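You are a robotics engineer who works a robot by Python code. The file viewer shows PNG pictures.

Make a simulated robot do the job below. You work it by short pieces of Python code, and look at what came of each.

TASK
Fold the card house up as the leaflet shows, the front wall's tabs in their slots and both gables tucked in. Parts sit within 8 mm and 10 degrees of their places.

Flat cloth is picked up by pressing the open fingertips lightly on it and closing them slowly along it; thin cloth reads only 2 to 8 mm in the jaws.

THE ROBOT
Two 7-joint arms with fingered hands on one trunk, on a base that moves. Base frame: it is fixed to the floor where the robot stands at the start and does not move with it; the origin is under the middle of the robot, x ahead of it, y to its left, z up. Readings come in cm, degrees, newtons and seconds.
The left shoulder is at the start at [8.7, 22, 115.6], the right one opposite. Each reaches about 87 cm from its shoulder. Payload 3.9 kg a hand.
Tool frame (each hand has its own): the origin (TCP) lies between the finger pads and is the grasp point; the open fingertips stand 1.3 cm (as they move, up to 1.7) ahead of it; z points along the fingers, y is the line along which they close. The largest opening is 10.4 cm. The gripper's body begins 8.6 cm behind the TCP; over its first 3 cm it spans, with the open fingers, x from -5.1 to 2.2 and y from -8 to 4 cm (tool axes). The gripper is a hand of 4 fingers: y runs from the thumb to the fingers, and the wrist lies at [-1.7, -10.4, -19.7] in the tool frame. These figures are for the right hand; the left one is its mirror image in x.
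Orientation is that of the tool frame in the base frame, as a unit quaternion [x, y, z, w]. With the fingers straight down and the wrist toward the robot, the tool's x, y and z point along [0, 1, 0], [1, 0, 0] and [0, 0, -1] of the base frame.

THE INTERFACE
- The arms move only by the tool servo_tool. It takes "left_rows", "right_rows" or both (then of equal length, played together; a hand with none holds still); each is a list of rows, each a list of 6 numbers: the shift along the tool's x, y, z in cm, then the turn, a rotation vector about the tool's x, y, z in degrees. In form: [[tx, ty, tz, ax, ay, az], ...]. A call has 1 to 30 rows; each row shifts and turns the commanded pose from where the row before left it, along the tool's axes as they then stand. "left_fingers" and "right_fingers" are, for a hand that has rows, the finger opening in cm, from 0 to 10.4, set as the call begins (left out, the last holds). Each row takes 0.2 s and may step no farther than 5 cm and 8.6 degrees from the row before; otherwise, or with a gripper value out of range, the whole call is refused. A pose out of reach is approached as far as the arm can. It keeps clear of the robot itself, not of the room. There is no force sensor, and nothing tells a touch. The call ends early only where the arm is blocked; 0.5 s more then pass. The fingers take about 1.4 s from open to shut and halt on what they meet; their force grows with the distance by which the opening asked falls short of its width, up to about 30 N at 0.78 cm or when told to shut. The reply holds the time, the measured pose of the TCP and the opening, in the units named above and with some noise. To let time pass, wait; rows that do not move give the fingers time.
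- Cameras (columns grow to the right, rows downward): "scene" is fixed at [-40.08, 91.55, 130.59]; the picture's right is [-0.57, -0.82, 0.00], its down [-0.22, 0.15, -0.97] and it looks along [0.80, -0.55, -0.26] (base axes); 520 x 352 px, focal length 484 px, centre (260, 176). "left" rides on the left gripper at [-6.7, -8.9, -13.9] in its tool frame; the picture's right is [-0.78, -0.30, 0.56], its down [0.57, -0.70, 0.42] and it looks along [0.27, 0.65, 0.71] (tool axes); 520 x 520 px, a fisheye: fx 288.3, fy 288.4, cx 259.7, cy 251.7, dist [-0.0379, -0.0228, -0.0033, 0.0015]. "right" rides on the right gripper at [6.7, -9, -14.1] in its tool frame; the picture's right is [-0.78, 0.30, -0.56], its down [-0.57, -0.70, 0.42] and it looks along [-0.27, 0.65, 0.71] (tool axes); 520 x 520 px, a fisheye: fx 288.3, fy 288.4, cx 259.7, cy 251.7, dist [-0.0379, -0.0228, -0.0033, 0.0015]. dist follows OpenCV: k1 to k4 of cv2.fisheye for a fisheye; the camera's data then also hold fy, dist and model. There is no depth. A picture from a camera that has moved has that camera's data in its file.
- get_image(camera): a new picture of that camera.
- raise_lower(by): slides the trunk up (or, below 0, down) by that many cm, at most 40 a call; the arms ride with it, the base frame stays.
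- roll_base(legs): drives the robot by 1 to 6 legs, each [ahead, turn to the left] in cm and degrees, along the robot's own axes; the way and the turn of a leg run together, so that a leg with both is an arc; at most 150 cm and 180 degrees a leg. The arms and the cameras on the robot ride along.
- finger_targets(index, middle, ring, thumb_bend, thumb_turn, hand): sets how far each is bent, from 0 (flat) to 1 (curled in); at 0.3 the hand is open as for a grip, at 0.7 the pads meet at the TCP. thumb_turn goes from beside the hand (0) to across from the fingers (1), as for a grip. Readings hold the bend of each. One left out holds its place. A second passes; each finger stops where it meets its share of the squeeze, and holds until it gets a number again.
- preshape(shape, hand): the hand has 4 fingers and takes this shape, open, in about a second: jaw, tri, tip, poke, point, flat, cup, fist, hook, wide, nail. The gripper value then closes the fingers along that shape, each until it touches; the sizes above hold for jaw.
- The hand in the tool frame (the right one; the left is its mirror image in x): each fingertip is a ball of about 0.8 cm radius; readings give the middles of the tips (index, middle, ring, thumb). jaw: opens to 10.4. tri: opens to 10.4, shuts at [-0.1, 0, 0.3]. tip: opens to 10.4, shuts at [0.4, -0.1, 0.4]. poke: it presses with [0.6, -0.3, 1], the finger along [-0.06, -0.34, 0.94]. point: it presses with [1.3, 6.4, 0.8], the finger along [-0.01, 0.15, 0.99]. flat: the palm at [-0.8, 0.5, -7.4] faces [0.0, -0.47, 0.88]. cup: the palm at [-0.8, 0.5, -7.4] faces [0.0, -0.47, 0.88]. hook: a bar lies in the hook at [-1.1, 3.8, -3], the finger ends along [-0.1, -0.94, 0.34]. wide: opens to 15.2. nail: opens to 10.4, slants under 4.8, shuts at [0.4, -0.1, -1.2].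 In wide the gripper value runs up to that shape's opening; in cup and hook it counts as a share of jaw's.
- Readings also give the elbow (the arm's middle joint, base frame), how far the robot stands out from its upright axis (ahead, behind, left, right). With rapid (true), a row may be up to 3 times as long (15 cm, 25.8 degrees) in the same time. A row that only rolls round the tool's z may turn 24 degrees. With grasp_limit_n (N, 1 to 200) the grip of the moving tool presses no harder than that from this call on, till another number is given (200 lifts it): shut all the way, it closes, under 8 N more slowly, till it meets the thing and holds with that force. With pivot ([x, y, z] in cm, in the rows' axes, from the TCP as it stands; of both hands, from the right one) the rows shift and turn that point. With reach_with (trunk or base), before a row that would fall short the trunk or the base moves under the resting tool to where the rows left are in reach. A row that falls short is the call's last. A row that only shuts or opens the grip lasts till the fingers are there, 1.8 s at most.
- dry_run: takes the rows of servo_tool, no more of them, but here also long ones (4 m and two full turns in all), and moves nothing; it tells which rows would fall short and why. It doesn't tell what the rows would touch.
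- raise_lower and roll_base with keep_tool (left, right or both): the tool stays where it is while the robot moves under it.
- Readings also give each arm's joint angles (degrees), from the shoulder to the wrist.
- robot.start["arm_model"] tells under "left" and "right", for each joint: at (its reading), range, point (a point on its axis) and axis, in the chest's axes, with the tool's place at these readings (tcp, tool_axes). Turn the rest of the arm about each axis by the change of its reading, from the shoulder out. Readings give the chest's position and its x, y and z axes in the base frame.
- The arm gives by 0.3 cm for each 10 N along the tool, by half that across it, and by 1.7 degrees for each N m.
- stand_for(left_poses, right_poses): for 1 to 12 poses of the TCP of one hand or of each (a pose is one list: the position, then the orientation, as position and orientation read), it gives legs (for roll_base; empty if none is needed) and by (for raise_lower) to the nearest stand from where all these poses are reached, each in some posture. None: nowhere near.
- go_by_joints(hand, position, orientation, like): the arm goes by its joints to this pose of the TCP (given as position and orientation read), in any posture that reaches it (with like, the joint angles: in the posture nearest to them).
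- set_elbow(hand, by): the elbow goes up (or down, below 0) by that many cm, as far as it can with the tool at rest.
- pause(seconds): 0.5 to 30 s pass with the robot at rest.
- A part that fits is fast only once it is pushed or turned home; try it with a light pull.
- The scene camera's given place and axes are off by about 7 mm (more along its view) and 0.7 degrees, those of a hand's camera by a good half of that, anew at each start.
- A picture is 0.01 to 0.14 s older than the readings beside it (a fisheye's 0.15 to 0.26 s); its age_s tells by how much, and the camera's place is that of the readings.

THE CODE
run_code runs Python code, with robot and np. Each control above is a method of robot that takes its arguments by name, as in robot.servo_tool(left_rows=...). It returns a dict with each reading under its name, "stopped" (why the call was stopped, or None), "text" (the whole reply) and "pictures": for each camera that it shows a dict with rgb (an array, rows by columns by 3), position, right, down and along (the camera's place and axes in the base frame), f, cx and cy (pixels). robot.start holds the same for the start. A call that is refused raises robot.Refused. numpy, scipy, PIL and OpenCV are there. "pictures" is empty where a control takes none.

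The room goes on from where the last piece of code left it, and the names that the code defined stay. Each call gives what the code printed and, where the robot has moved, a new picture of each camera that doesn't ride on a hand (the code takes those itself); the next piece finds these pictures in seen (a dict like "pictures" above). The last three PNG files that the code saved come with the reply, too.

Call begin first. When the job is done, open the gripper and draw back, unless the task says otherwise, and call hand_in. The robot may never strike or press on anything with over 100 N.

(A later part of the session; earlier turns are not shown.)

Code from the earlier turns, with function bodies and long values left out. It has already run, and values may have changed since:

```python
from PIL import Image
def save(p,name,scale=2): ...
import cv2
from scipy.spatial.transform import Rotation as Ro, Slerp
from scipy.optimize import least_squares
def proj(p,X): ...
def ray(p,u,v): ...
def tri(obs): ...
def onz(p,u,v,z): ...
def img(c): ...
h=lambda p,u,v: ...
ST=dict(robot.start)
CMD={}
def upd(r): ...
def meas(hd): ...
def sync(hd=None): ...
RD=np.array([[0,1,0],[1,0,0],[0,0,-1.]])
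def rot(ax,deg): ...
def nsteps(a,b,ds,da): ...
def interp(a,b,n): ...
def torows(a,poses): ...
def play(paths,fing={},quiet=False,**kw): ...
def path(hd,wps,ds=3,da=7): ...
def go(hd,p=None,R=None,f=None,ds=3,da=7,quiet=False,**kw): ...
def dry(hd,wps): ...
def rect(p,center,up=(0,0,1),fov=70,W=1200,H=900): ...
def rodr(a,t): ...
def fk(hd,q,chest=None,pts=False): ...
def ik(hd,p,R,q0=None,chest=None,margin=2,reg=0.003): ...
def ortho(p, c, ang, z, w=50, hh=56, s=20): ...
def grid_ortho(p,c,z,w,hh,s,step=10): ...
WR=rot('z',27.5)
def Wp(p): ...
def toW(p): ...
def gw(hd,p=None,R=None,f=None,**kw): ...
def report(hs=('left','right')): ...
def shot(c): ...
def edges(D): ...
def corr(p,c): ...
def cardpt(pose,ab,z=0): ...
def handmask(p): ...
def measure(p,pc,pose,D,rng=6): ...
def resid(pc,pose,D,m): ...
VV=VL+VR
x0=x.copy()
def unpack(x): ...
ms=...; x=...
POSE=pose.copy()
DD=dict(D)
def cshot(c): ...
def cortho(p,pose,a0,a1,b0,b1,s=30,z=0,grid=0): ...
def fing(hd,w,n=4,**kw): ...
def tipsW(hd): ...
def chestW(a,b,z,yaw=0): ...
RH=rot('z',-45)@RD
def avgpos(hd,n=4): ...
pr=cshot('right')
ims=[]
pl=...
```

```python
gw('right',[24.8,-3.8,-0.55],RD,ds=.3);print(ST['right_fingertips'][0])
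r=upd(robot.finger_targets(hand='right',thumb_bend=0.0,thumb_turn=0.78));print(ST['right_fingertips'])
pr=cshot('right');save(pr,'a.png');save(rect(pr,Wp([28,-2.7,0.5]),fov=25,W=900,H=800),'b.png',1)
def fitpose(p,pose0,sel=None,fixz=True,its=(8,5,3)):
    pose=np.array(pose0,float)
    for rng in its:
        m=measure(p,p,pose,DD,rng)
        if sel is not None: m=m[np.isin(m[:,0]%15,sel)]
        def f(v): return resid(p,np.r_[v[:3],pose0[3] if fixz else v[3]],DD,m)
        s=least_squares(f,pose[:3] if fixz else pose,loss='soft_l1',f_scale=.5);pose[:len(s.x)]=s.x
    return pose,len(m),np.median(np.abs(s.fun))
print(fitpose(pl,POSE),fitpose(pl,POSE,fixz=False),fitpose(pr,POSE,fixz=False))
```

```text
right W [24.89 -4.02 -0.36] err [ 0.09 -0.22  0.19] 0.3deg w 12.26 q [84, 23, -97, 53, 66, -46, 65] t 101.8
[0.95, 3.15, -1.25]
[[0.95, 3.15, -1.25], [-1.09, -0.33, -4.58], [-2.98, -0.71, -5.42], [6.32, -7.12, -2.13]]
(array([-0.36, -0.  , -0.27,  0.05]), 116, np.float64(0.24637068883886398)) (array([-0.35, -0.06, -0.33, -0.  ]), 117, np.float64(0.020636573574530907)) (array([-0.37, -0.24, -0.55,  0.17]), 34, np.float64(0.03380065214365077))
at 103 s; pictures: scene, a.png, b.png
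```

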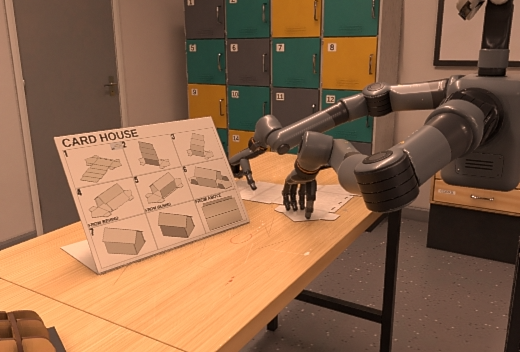

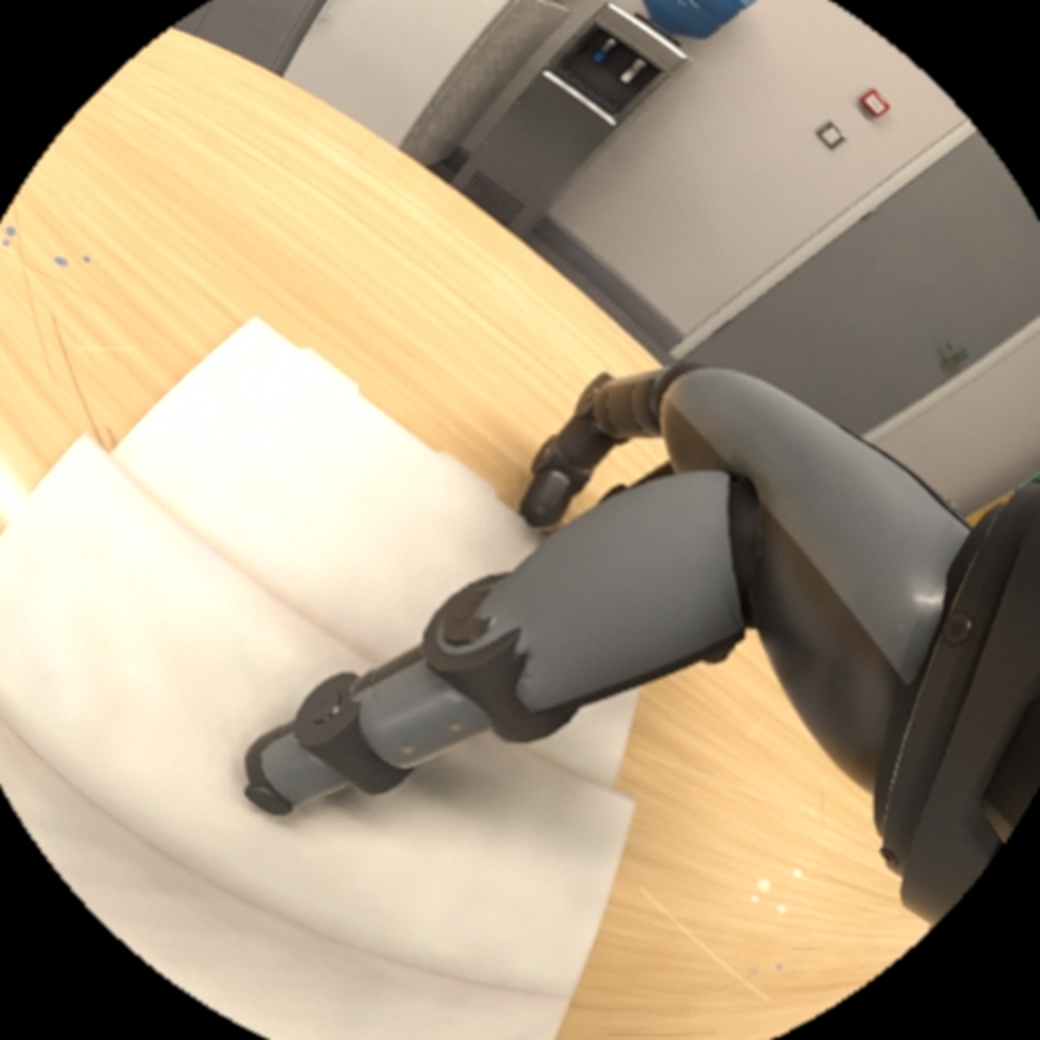

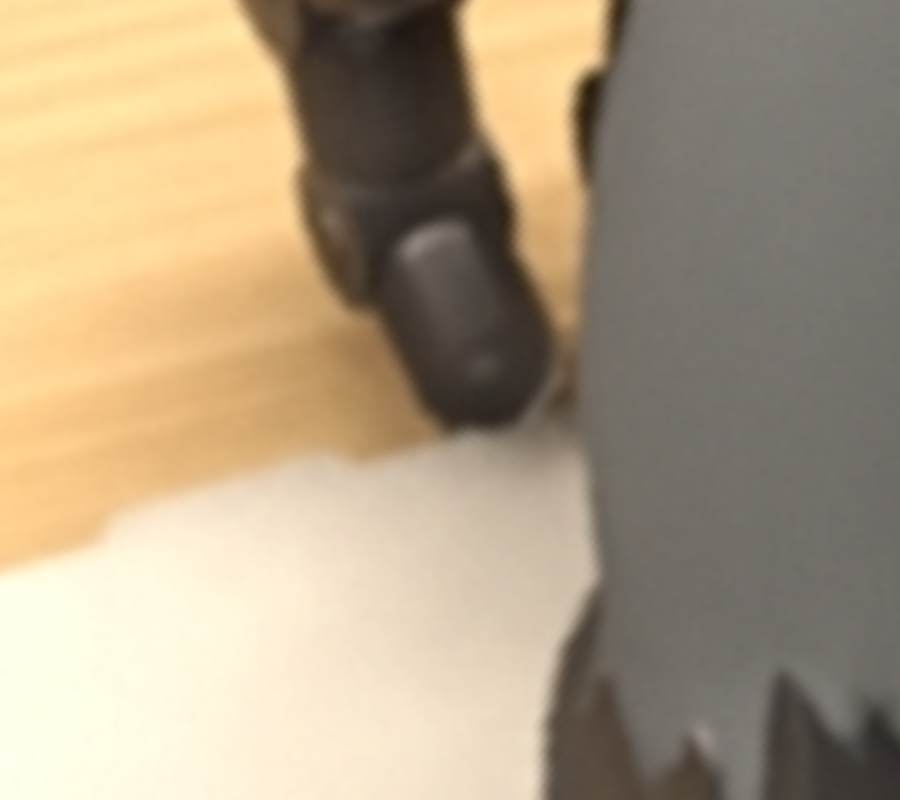

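```python
ims=[]
for a,z in((24.7,-.2),(24.7,.3),(24.7,.9),(24.6,1.6)):
    gw('right',[a,-3.8,z],RD,ds=.2);print(ST['right_fingertips'][0])
    pl=cshot('left');pr=cshot('right');ims.append(np.vstack([rect(pl,Wp([26,-2.7,0.5]),fov=25,W=400,H=400)['rgb'],rect(pr,Wp([28,-2.7,z+1]),fov=25,W=400,H=400)['rgb']]))
Image.fromarray(np.hstack(ims)).save('b.png');save(pl,'a.png')
```

```text
right W [24.78 -3.9  -0.07] err [ 0.08 -0.1   0.13] 0.3deg w 9.79 q [85, 23, -97, 54, 67, -46, 65] t 104.4
[1.0, 3.19, -1.01]
right W [24.75 -3.85  0.36] err [ 0.05 -0.05  0.06] 0.2deg w 9.7 q [85, 23, -97, 54, 67, -46, 65] t 106.5
[1.03, 3.07, -1.14]
right W [24.65 -3.85  0.97] err [-0.05 -0.05  0.07] 0.1deg w 9.47 q [86, 24, -96, 56, 67, -47, 65] t 108.5
[1.07, 3.06, -1.2]
right W [24.57 -3.89  1.76] err [-0.03 -0.09  0.16] 0.2deg w 9.47 q [86, 25, -96, 57, 67, -48, 65] t 110.6
[1.07, 3.06, -1.2]
at 112 s; pictures: scene, b.png, a.png
```

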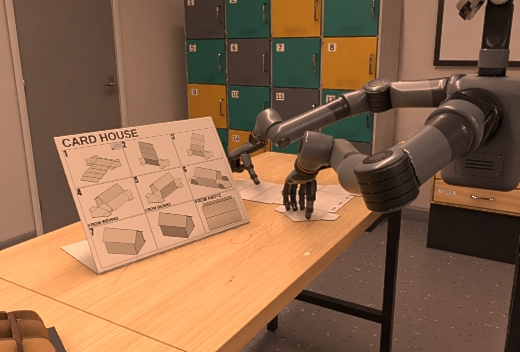

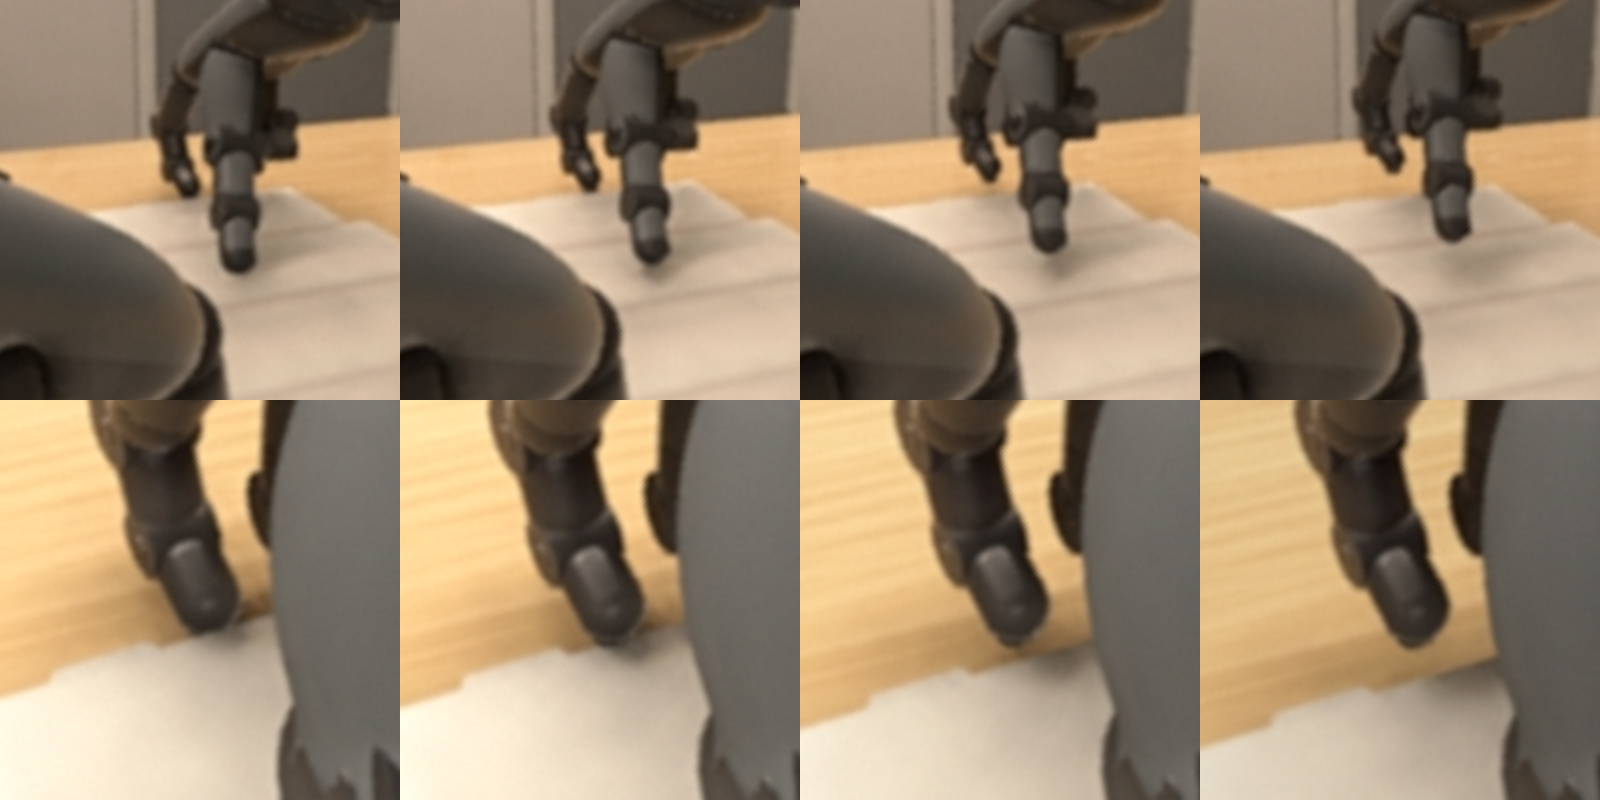

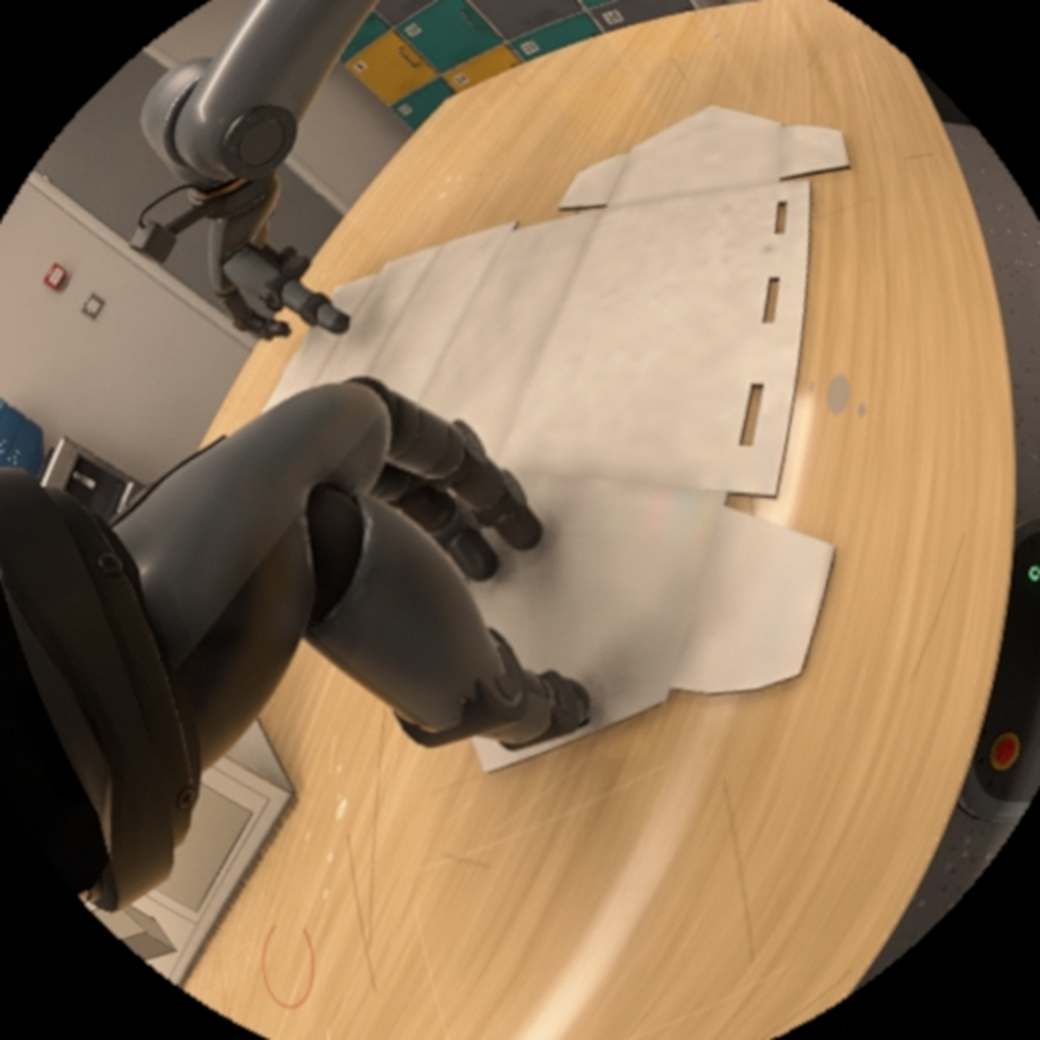

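```python
def f(x):
    pose,D,cs=unpack(x)
    return np.r_[np.concatenate([resid(c,pose,D,m) for c,m in zip(cs,ms)]),x[19:31]/.3*1.5,x[31:]/np.tile([.04]*3+[.1]*3,len(VV))*2,(x[4:19]-x0[4:19])*.5,x[10]*30]
xs=least_squares(lambda x:np.r_[f(x),(x[3]-.28)*100],x,loss='soft_l1',f_scale=.7);x=xs.x
pose,D,cs=unpack(x);print(pose,{k:round(float(v),2) for k,v in D.items()},x[19:31])
CAL={'left':x[19:25].copy(),'right':x[25:31].copy(),'scene':None};POSE=pose.copy();DD=dict(D)
gw('right',[24.6,-3.8,6],RD)
r=upd(robot.finger_targets(hand='right',thumb_bend=0.0,thumb_turn=0.2))
gw('left',[-6,14.3,5],RH)
RH2=rot('z',-5)@RD
gw('left',[-9.5,2.7,5],RH2,f=7)
pl=cshot('left');print(fitpose(pl,POSE+[-.6,0,0,0]),fitpose(pl,POSE+[-.6,0,0,0],fixz=False));save(pl,'a.png');print(tipsW('left'))
```

```text
[-0.1  -0.15 -0.02  0.28] {'F': 12.24, 'hw': 8.63, 'a1': 7.1, 'a3': 21.48, 'rw': 9.69, 'a4': 28.3, 'g0': 0.0, 'g1': 10.68, 'ge': 15.29, 'ga': 19.81, 'fb0': 9.05, 'fb1': 14.8, 'ft0': 9.9, 'ft1': 13.55, 'fd': 3.73} [-0.21  0.12 -1.02  0.65  0.12 -0.02  0.13 -0.02  0.09  0.08  0.01 -0.38]
right W [24.64 -3.84  6.2 ] err [ 0.04 -0.04  0.2 ] 0.0deg w 9.47 q [91, 28, -96, 60, 71, -51, 63] t 112.4
left W [-5.85 14.21  4.81] err [ 0.15 -0.09 -0.19] 0.1deg w 5.02 q [25, 78, -35, 140, 62, -55, 22] t 114.5
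left W [-9.42  2.52  4.79] err [ 0.08 -0.18 -0.21] 0.1deg w 6.9 q [37, 43, -61, 140, 18, -101, 78] t 116.2
(array([-0.77, -0.12, -1.23,  0.28]), 139, np.float64(0.2431819158269746)) (array([-0.77, -0.12, -1.23,  0.28]), 139, np.float64(0.23225194647255767))
[[ -5.32   1.07   4.43]
 [ -5.04   3.22   4.29]
 [ -4.78   5.42   4.87]
 [-13.83   2.87   4.45]]
at 117 s; pictures: scene, a.png
```

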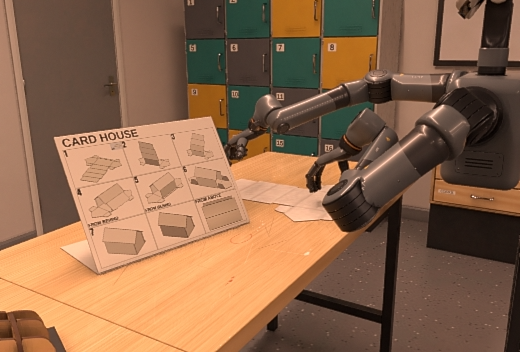

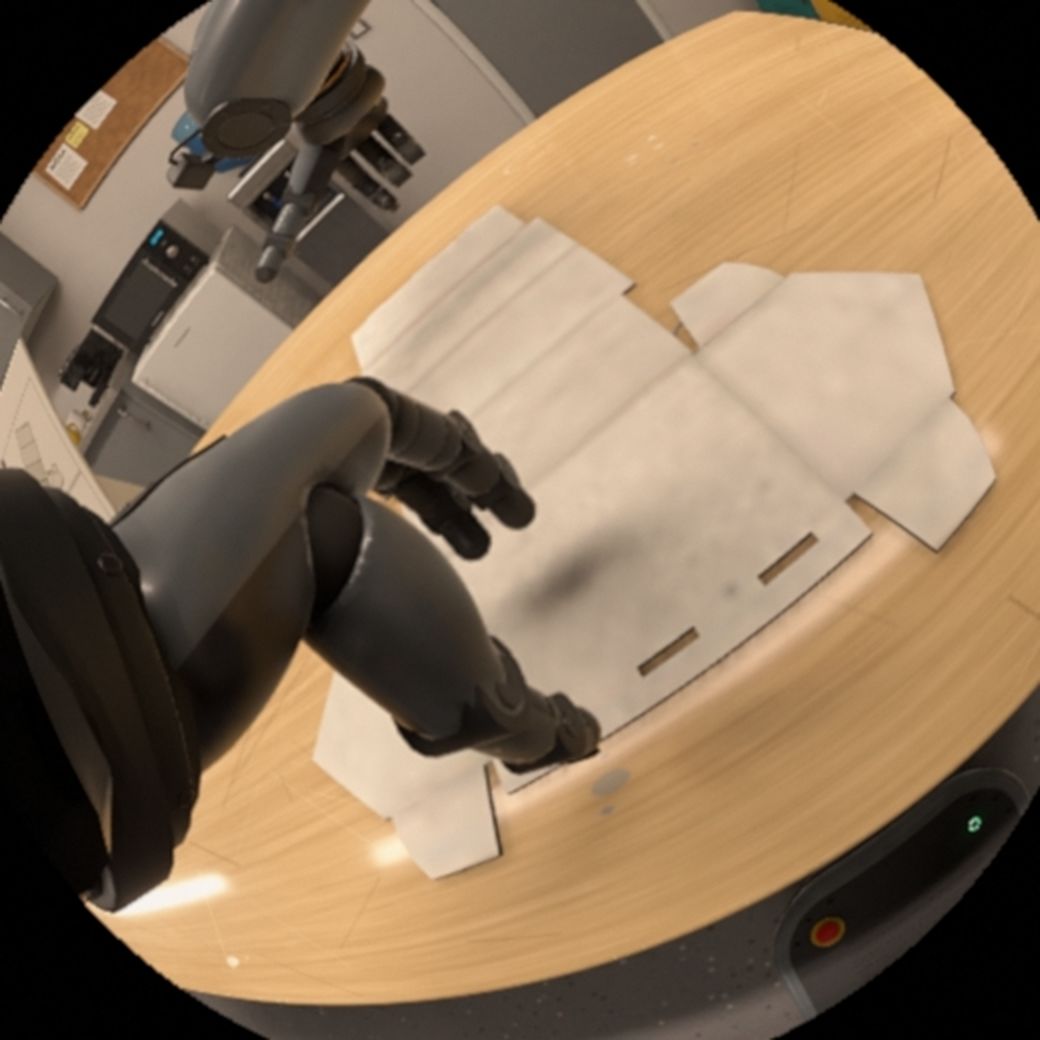

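```python
RH2=rot('z',-5)@rot('y',-2)@RD
gw('left',[-9.45,2.6,2.2],RH2);gw('left',[-9.45,2.6,1.15],RH2,ds=.3);print(tipsW('left'))
upd(robot.preshape(shape='nail',hand='right'));fing('right',4.5);upd(robot.finger_targets(hand='right',thumb_bend=0.0,thumb_turn=0.2));print(ST['right_fingertips'])
gw('right',[26.3,2.0,3],RD);gw('right',[26.3,2.0,-.62],RD,ds=.5)
for a in(25.5,25.0,24.6,24.3):
    gw('right',[a,2.0,-0.62],RD,ds=.2);print(ST['right_fingertips'][0],tipsW('right')[0],tipsW('left')[3])
pl=cshot('left');print(fitpose(pl,[-.9,-.12,-1.2,.28]));save(pl,'a.png')
```

```text
left W [-9.28  2.44  2.02] err [ 0.17 -0.16 -0.18] 0.3deg w 6.91 q [35, 44, -65, 137, 11, -96, 79] t 117.3
left W [-9.46  2.58  1.4 ] err [-0.01 -0.02  0.25] 0.2deg w 6.91 q [34, 44, -66, 137, 10, -95, 79] t 118.6
[[ -5.35   1.11   1.19]
 [ -5.06   3.26   1.05]
 [ -4.82   5.46   1.63]
 [-13.86   2.94   0.91]]
[[0.95, 2.88, -1.17], [-1.09, -0.33, -4.58], [-2.98, -0.71, -5.42], [5.17, -6.22, -1.46]]
right W [26.33  2.    3.04] err [ 0.03 -0.    0.04] 0.2deg w 11.98 q [88, 3, -94, 25, 77, -48, 50] t 124.5
right W [26.06  1.97  1.59] err [-0.24 -0.03  2.21] 0.1deg w 12.02 q [88, 0, -103, 21, 87, -45, 49] t 125.7
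right W [25.43  2.01  1.63] err [-0.07  0.01  2.25] 0.3deg w 12.02 q [92, 9, -111, 38, 87, -42, 61] t 126.8
[0.95, 2.88, -1.17] [28.31  2.96  2.81] [-13.69   2.92   0.96]
right W [24.94  1.95  1.74] err [-0.06 -0.05  2.36] 0.3deg w 12.02 q [94, 11, -112, 43, 85, -42, 65] t 127.9
[0.95, 2.88, -1.17] [27.81  2.89  2.92] [-13.79   2.87   1.02]
right W [24.43  1.94  1.52] err [-0.17 -0.06  2.14] 0.2deg w 12.02 q [94, 12, -113, 46, 84, -42, 67] t 128.7
[0.95, 2.88, -1.17] [27.31  2.88  2.7 ] [-13.82   2.87   1.01]
right W [24.18  2.06  1.58] err [-0.12  0.06  2.2 ] 0.2deg w 12.02 q [95, 13, -113, 48, 83, -42, 69] t 129.5
[0.95, 2.88, -1.17] [27.06  3.01  2.76] [-13.8    2.88   1.01]
(array([-0.78,  0.04, -1.02,  0.28]), 131, np.float64(0.2451066223725537))
at 130 s; pictures: scene, a.png
```

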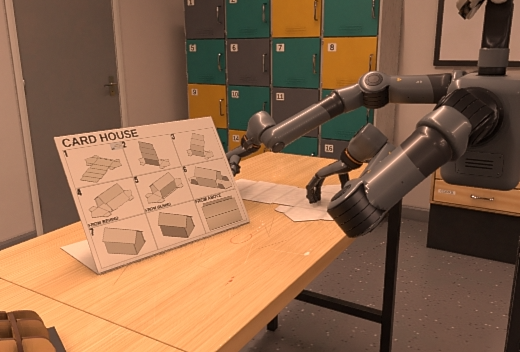

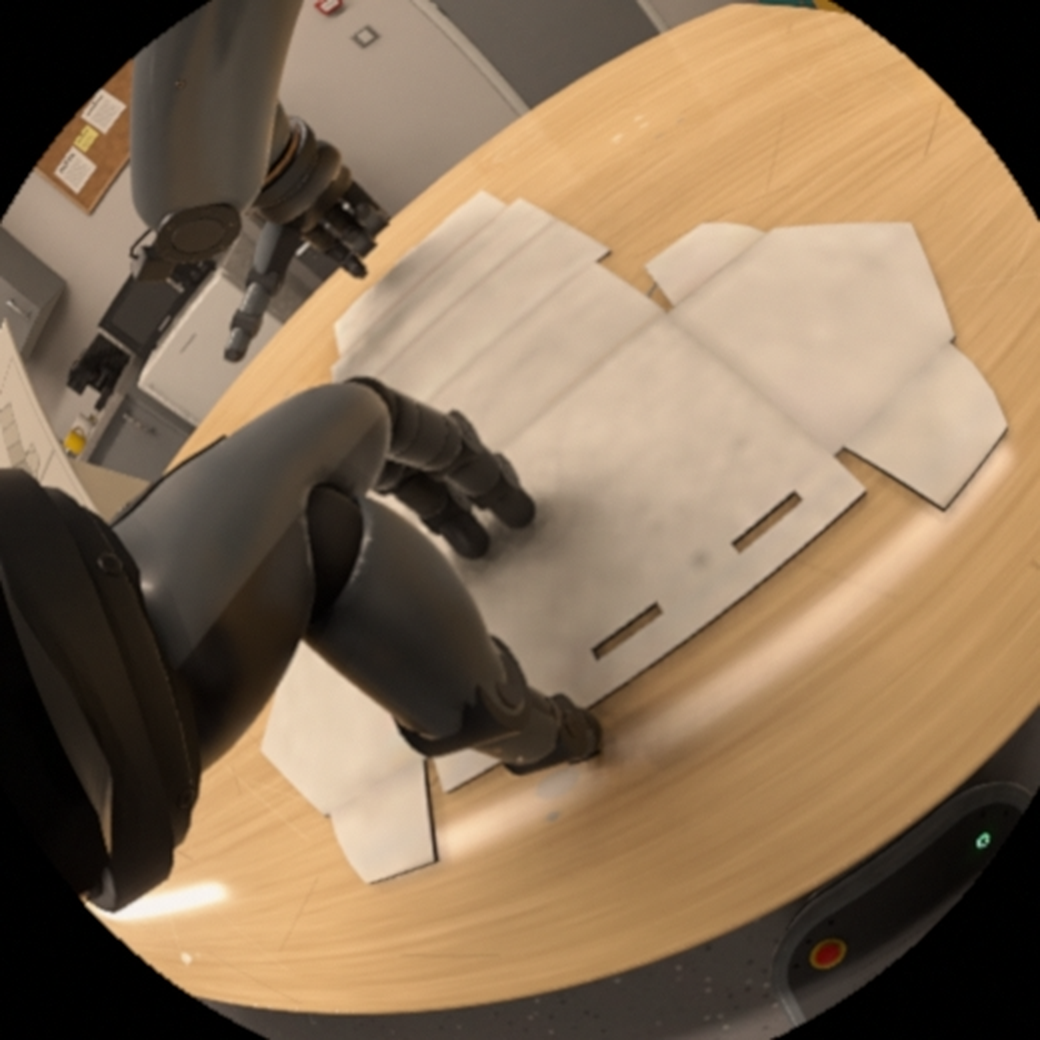

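```python
print(ST['text'][:200])
def play(paths,fing={},quiet=False,**kw):
    n=max(len(v) for v in paths.values())
    paths={k:list(v)+[v[-1]]*(n-len(v)) for k,v in paths.items()}
    for i in range(0,n,30):
        args=dict(kw)
        for k,v in paths.items():
            args[k+'_rows']=torows(CMD[k],v[i:i+30])
            if i==0 and fing.get(k) is not None: args[k+'_fingers']=float(fing[k])
        r=upd(robot.servo_tool(**args))
        for k,v in paths.items(): CMD[k]=v[i:i+30][-1]
        bad=[k for k in paths if np.linalg.norm(meas(k)[0]-CMD[k][0])>1.0 or Ro.from_matrix(meas(k)[1].T@CMD[k][1]).magnitude()>.06]
        extra=[l for l in r['text'].split('\n') if not l.startswith(('t:','left_','right_','trunk travel','robot x','stands out','chest '))]
        if extra: print('EXTRA',extra)
        if r['stopped'] or bad:
            report(paths.keys())
            for k in paths: sync(k)
            raise RuntimeError('STOPPED %s %s'%(r['stopped'],bad))
    if not quiet: report(paths.keys())
    return True
def syncavg(hd):
    p=avgpos(hd,6);CMD[hd]=(Wp(p),meas(hd)[1])
gw('left',[-9.45,2.6,2.5],RH2)
r=upd(robot.roll_base(legs=[[2,0]],keep_tool='both'));print(r['stopped'],toW(ST['chest position']));syncavg('left');syncavg('right');report()
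gw('left',[-9.35,2.6,2.2],RH2);gw('left',[-9.35,2.6,1.15],RH2,ds=.3);print(tipsW('left'))
gw('right',[26.1,2.0,1.5],RD);gw('right',[26.1,2.0,-.62],RD,ds=.5)
for a in(25.4,25.0,24.7,24.4):
    gw('right',[a,2.0,-0.62],RD,ds=.2);print(ST['right_fingertips'][0],tipsW('right')[0],tipsW('left')[3])
pl=cshot('left');print(fitpose(pl,[-.9,-.12,-1.2,.28]));save(pl,'a.png')
```

```text
taken
EXTRA ["left joints allow a turn about the tool's z of: [150.0, -20.0]"]
left W [-9.58  2.53  2.26] err [-0.13 -0.07 -0.24] 0.3deg w 6.79 q [35, 44, -65, 138, 12, -96, 79] t 130.7
None [-50.5   -0.19  29.54]
left W [-9.51  2.54  2.33] err [-0. -0.  0.] 0.0deg w 6.9 q [34, 44, -66, 141, 10, -99, 80] t 132.1
right W [24.35  2.04  1.51] err [ 0. -0.  0.] 0.0deg w 12.02 q [97, 18, -113, 60, 77, -42, 77] t 132.1
EXTRA ["left joints allow a turn about the tool's z of: [150.0, -20.0]"]
left W [-9.31  2.61  2.16] err [ 0.04  0.01 -0.04] 0.3deg w 6.9 q [34, 44, -66, 141, 10, -98, 80] t 132.6
EXTRA ["left joints allow a turn about the tool's z of: [150.0, -20.0]"]
left W [-9.15  2.52  1.45] err [ 0.2  -0.08  0.3 ] 0.4deg w 6.9 q [33, 44, -68, 140, 8, -97, 80] t 133.9
[[ -5.04   1.05   1.26]
 [ -4.76   3.2    1.12]
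 [ -4.51   5.4    1.7 ]
 [-13.53   2.85   1.05]]
EXTRA ["right joints allow a turn about the tool's z of: [20.0, -30.0]"]
right W [25.95  1.97  1.54] err [-0.15 -0.03  0.04] 0.3deg w 12.02 q [94, 14, -111, 50, 81, -43, 69] t 134.6
EXTRA ["right joints allow a turn about the tool's z of: [20.0, -30.0]"]
right W [26.12  1.76 -0.43] err [ 0.02 -0.24  0.19] 0.1deg w 11.99 q [92, 13, -112, 48, 79, -42, 70] t 135.8
EXTRA ["right joints allow a turn about the tool's z of: [20.0, -30.0]"]
right W [25.36  1.93 -0.36] err [-0.04 -0.07  0.26] 0.3deg w 12.04 q [93, 15, -112, 52, 77, -41, 73] t 137.0
[0.97, 2.93, -1.24] [28.28  2.9   0.89] [-13.55   2.85   1.07]
EXTRA ["right joints allow a turn about the tool's z of: [30.0, -30.0]"]
right W [25.01  1.85 -0.4 ] err [ 0.01 -0.15  0.22] 0.3deg w 12.09 q [93, 16, -112, 54, 76, -42, 74] t 137.7
[0.95, 3.15, -1.2] [28.16  2.8   0.81] [-13.55   2.86   1.06]
EXTRA ["right joints allow a turn about the tool's z of: [30.0, -30.0]"]
right W [24.64  1.86 -0.31] err [-0.06 -0.14  0.31] 0.3deg w 12.16 q [94, 16, -113, 55, 76, -42, 76] t 138.4
[0.93, 3.21, -1.24] [27.85  2.79  0.94] [-13.56   2.84   1.06]
EXTRA ["right joints allow a turn about the tool's z of: [30.0, -30.0]"]
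right W [24.43  1.96 -0.42] err [ 0.03 -0.04  0.2 ] 0.4deg w 12.22 q [94, 17, -113, 57, 75, -42, 77] t 139.1
[1.0, 3.33, -1.16] [27.75  2.95  0.76] [-13.56   2.83   1.07]
(array([-1.06,  0.06, -0.97,  0.28]), 131, np.float64(0.24881672663245047))
at 140 s; pictures: scene, a.png
```

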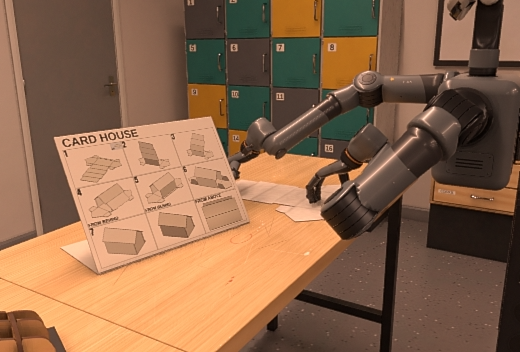

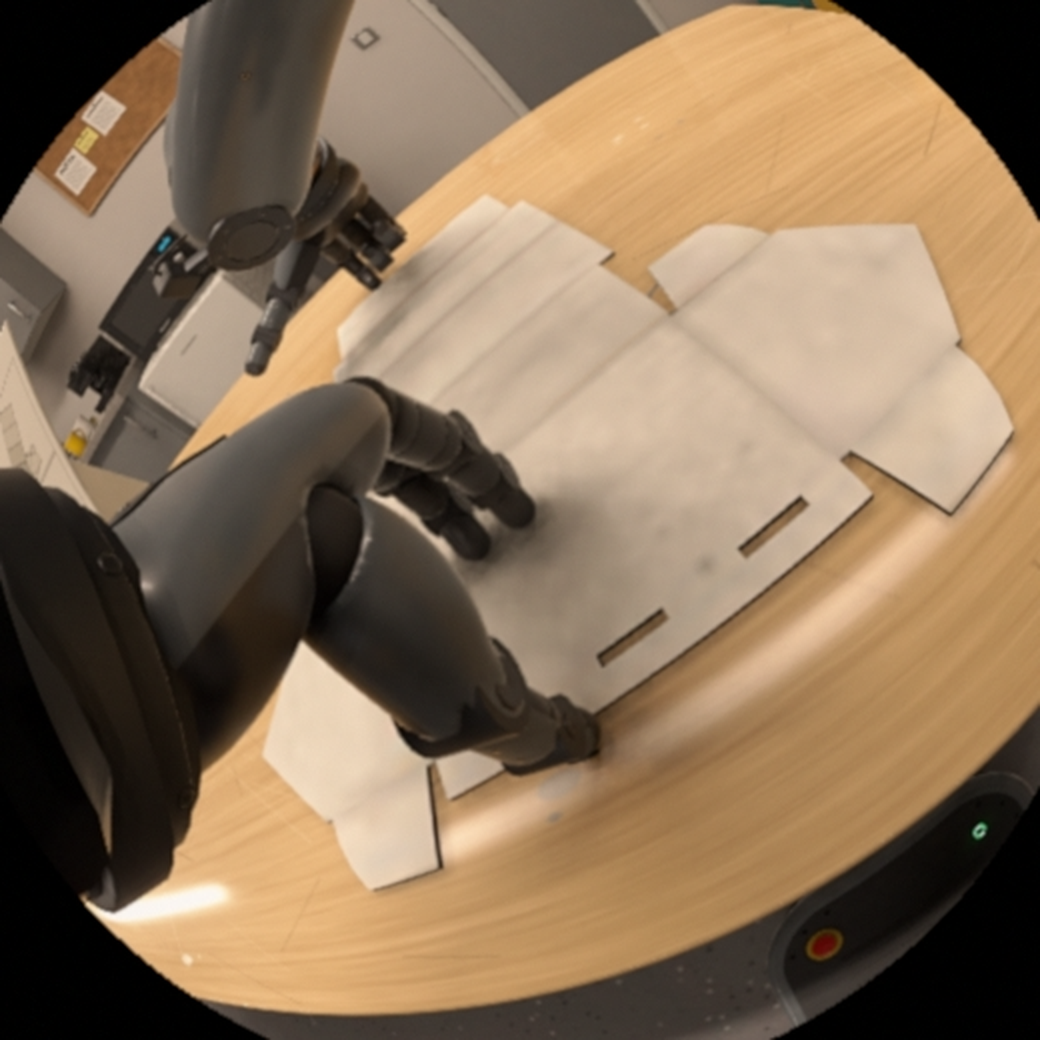

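```python
import inspect
_src='''
def play(paths,fing={},quiet=False,**kw):
    n=max(len(v) for v in paths.values())
    paths={k:list(v)+[v[-1]]*(n-len(v)) for k,v in paths.items()}
    for i in range(0,n,30):
        args=dict(kw)
        for k,v in paths.items():
            args[k+'_rows']=torows(CMD[k],v[i:i+30])
            if i==0 and fing.get(k) is not None: args[k+'_fingers']=float(fing[k])
        r=upd(robot.servo_tool(**args))
        for k,v in paths.items(): CMD[k]=v[i:i+30][-1]
        bad=[k for k in paths if np.linalg.norm(meas(k)[0]-CMD[k][0])>1.0 or Ro.from_matrix(meas(k)[1].T@CMD[k][1]).magnitude()>.06]
        extra=[l for l in r['text'].split(chr(10)) if not l.startswith(('t:','left_','right_','trunk travel','robot x','stands out','chest ','left joints allow','right joints allow'))]
        if extra: print('EXTRA',extra)
        if r['stopped'] or bad:
            report(paths.keys())
            for k in paths: sync(k)
            raise RuntimeError('STOPPED %s %s'%(r['stopped'],bad))
    if not quiet: report(paths.keys())
    return True
'''
exec(_src)
ps=[(Wp([24.4-min(h*.3,.15)-h*h/24,2.0,-.45+h]),WR@RD) for h in(.1,.3,.6,.9,1.3,1.7,2.1,2.5,3)]
play({'right':ps});print(ST['right_fingertips'][0],tipsW('right')[0])
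pl=cshot('left');save(pl,'a.png');save(rect(pl,Wp([24,2,2]),fov=35,W=900,H=600),'b.png',1)
```

```text
right W [23.84  1.93  2.7 ] err [-0.04 -0.07  0.15] 0.2deg w 12.03 q [99, 20, -114, 63, 78, -42, 78] t 141.8
[0.98, 2.93, -1.19] [26.76  2.91  3.9 ]
at 142 s; pictures: scene, a.png, b.png
```

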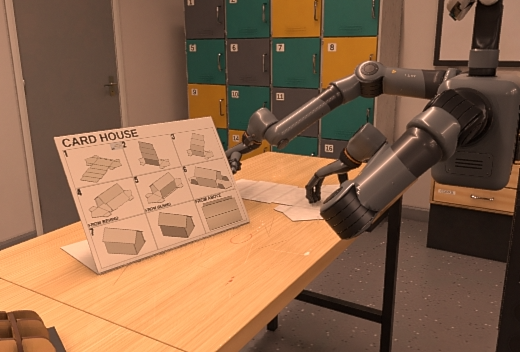

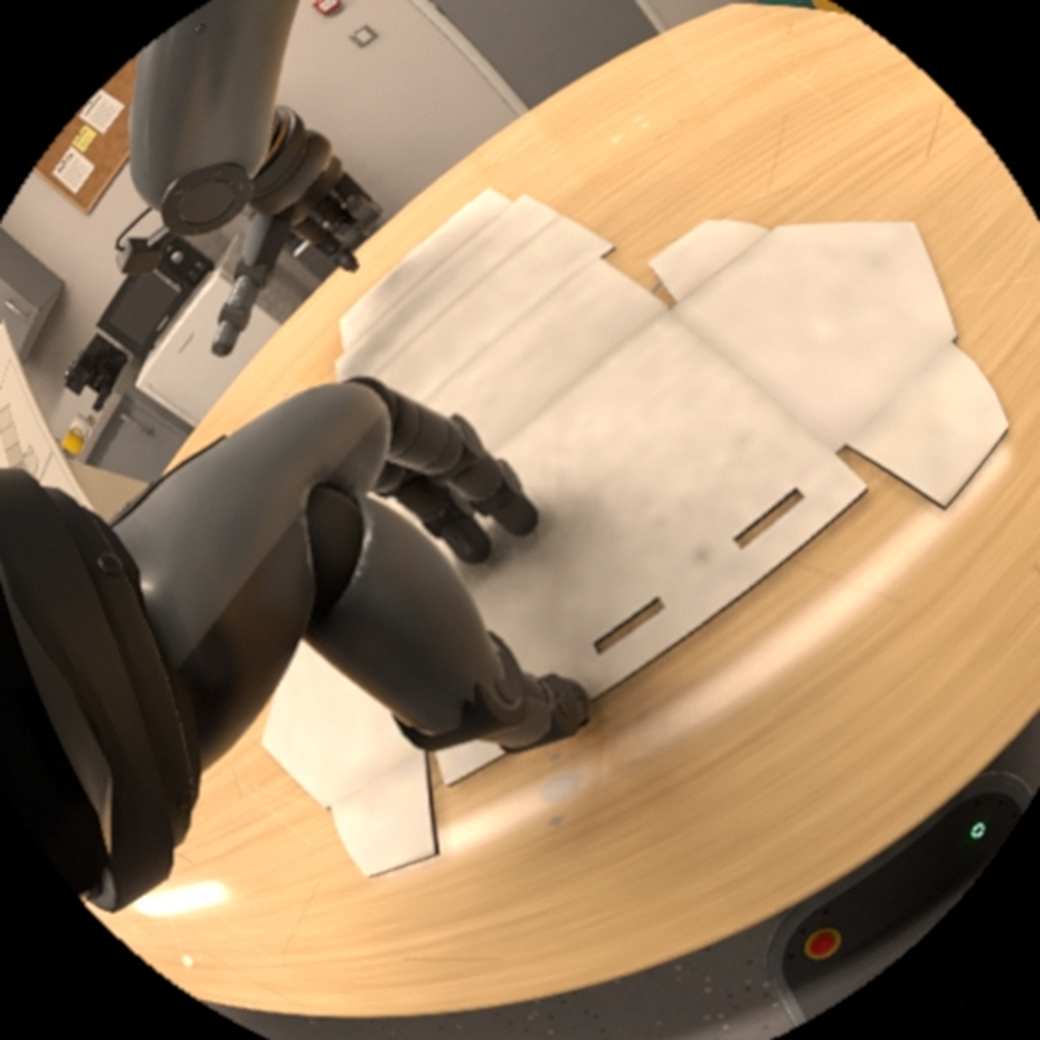

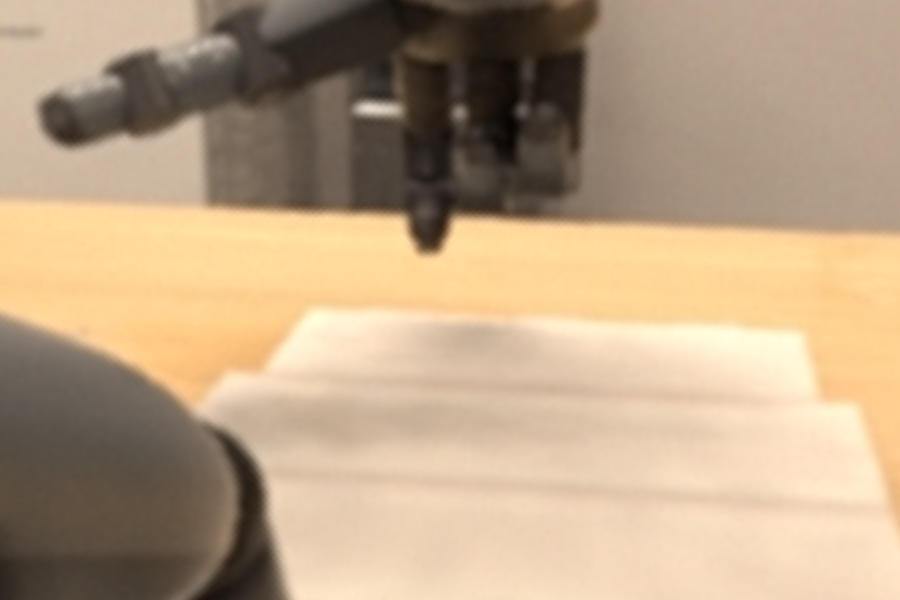

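```python
report();print(ST['left_fingertips'],tipsW('left'));print(fitpose(pl,[-1.1,0,-1,.28]))
save(rect(pl,Wp([-13.5,2.7,0.3]),fov=25,W=900,H=700),'b.png',1)
```

```text
left W [-9.47  2.51  1.54] err [-0.12 -0.09  0.39] 0.4deg w 5.04 q [34, 44, -67, 140, 9, -97, 80] t 141.8
right W [23.84  1.93  2.7 ] err [-0.04 -0.07  0.15] 0.2deg w 12.03 q [99, 20, -114, 63, 78, -42, 78] t 141.8
[[-1.01, 3.01, 0.38], [1.13, 3.75, 0.42], [3.18, 3.08, 0.03], [0.02, -3.18, 0.31]] [[ -6.56   1.22   1.27]
 [ -5.62   3.29   1.25]
 [ -6.12   5.39   1.61]
 [-12.62   2.81   1.11]]
(array([-0.38, -0.21, -1.76,  0.28]), 136, np.float64(0.24278544508372182))
at 142 s; pictures: b.png
```

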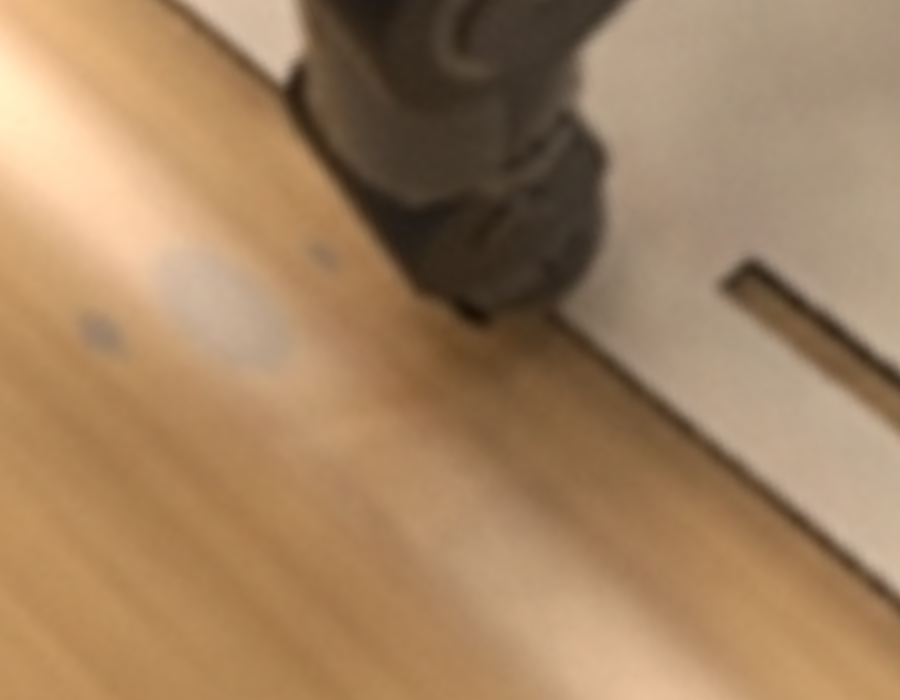

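```python
gw('left',[-9.4,2.6,5],RH2,ds=1)
gw('left',[-2,12,12],RD,f=7)
RS=np.array([[0,1,0],[0,0,1],[1,0,0.]])  # x up, y ahead, z left
print(RS[:,0],RS[:,1],RS[:,2],np.linalg.det(RS))
Rr=rot('x',-20)@RS
print(Rr[:,2])
gw('right',[15,-10,14],RD)
print(ik('right',Wp([-10.5,0,15]),WR@Rr))
dry('right',[(Wp([0,-14,17]),WR@rot('x',-50)@RS),(Wp([-10.5,-8,16]),WR@Rr),(Wp([-10.5,1,15]),WR@Rr)])
```

```text
left W [-9.25  2.63  5.06] err [0.15 0.03 0.06] 0.3deg w 6.91 q [36, 43, -63, 143, 14, -102, 79] t 143.6
left W [-1.9  11.96 12.11] err [ 0.1  -0.04  0.11] 0.3deg w 6.92 q [34, 53, -36, 140, 36, -101, 67] t 145.2
[0. 0. 1.] [1. 0. 0.] [0. 1. 0.] 1.0
[ 0.    0.94 -0.34]
right W [ 14.86 -10.14  14.23] err [-0.14 -0.14  0.23] 0.4deg w 12.03 q [114, 56, -116, 106, 72, -47, 83] t 147.1
(array([ 68.56,  84.74, -80.55, 142.  , 162.  ,  14.38,   2.99]), 4.1383777484854685)
right hand would fall short: row 2 (row 2: the arm can't take that pose from this posture; short by 6.8 cm and 17.0 degrees; another posture of the arm reaches the last pose; with reach_with the robot looks for a place from which the rows are in reach)
right fingertips at the last pose, as now bent (base frame): [[61.4, -1.2, 101.5], [60.2, -6.2, 100.7], [60.5, -7.6, 99.2], [54.3, -6.9, 111.6]]
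at 147 s; pictures: scene
```

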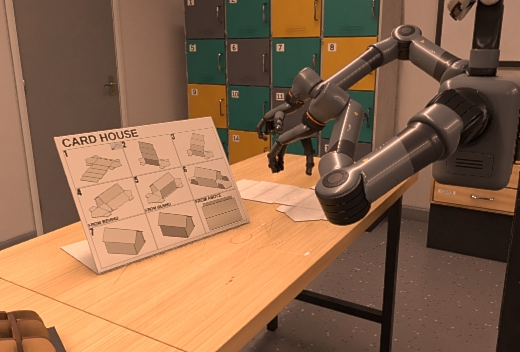

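```python
def quat(R): return [float(v) for v in Ro.from_matrix(R).as_quat()]
def gbj(hd,p,R,like=None):
    kw={} if like is None else dict(like=[float(v) for v in like])
    r=upd(robot.go_by_joints(hand=hd,position=[float(v) for v in Wp(p)],orientation=quat(WR@R),**kw))
    if r['stopped']: print('STOP',r['stopped']);sync(hd)
    else: CMD[hd]=(Wp(p),WR@R)
    report([hd])
r=upd(robot.set_elbow(hand='right',by=-18));report(['right']);print(toW(ST['right_elbow']))
gw('left',[9,10,12],RD)
q,e=ik('right',Wp([0.3,-0.5,15.5]),WR@Rr,[50,45,-35,110,100,-20,0]);print(q,e)
dry('right',[(Wp([5,-14,17]),WR@rot('x',-50)@RS),(Wp([0.3,-8,16]),WR@Rr),(Wp([0.3,-.5,15.5]),WR@Rr)])
```

```text
right W [ 14.93 -10.02  14.16] err [-0.07 -0.02  0.16] 0.0deg w 12.03 q [69, 52, -61, 104, 51, -78, 66] t 148.8
[-17.78 -38.36  28.16]
left W [ 9.09 10.01 11.99] err [ 0.09  0.01 -0.01] 0.3deg w 6.92 q [47, 45, -41, 116, 36, -93, 60] t 150.1
[  7.76  29.02 -22.1  133.46  44.43 -49.61  70.71] 0.00602498233140432
every row is in reach
right fingertips at the last pose, as now bent (base frame): [[71.6, 2.4, 102.0], [70.5, -2.6, 101.2], [70.8, -4.0, 99.7], [64.5, -3.2, 112.1]]
at 150 s; pictures: scene
```

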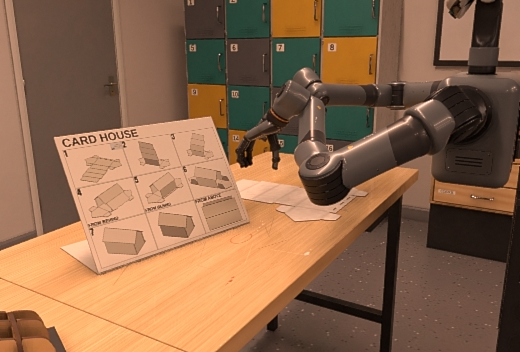

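```python
upd(robot.preshape(shape='nail',hand='right'));fing('right',4.5)
play({'right':path('right',[(Wp([5,-14,17]),WR@rot('x',-50)@RS),(Wp([0.3,-8,16]),WR@Rr),(Wp([0.3,-.5,15.5]),WR@Rr)])})
pl=cshot('left');save(pl,'a.png');t=tipsW('right');print(t,ST['right_fingertips'])
def mark(p,X,col=(255,0,0),r=3):
    for u in proj(p,X): cv2.circle(p['rgb'],(int(u[0]),int(u[1])),r,col,-1)
v=rect(pl,Wp(t[0]),up=WR@Rr@[0,0,-1],fov=30,W=900,H=900);mark(v,[Wp(t[0])])
pp,RR=meas('right');tp=np.array(ST['right_fingertips'][0])
mark(v,[pp+RR@(tp+[0,i*.5,j*.5]) for i in range(-3,4) for j in range(-3,4)],(0,0,255),2);save(v,'b.png',1)
```

```text
right W [ 0.3  -0.54 15.77] err [-0.   -0.04  0.27] 0.2deg w 4.5 q [17, 52, -35, 134, 38, -31, 94] t 156.9
[[ 3.28 -1.37 17.18]
 [-0.14 -5.15 16.26]
 [-0.42 -6.65 14.83]
 [-2.83 -1.75 16.29]] [[1.03, 2.99, -1.26], [-1.12, -0.43, -4.5], [-2.98, -0.71, -5.42], [0.08, -3.12, -1.33]]
at 157 s; pictures: scene, a.png, b.png
```

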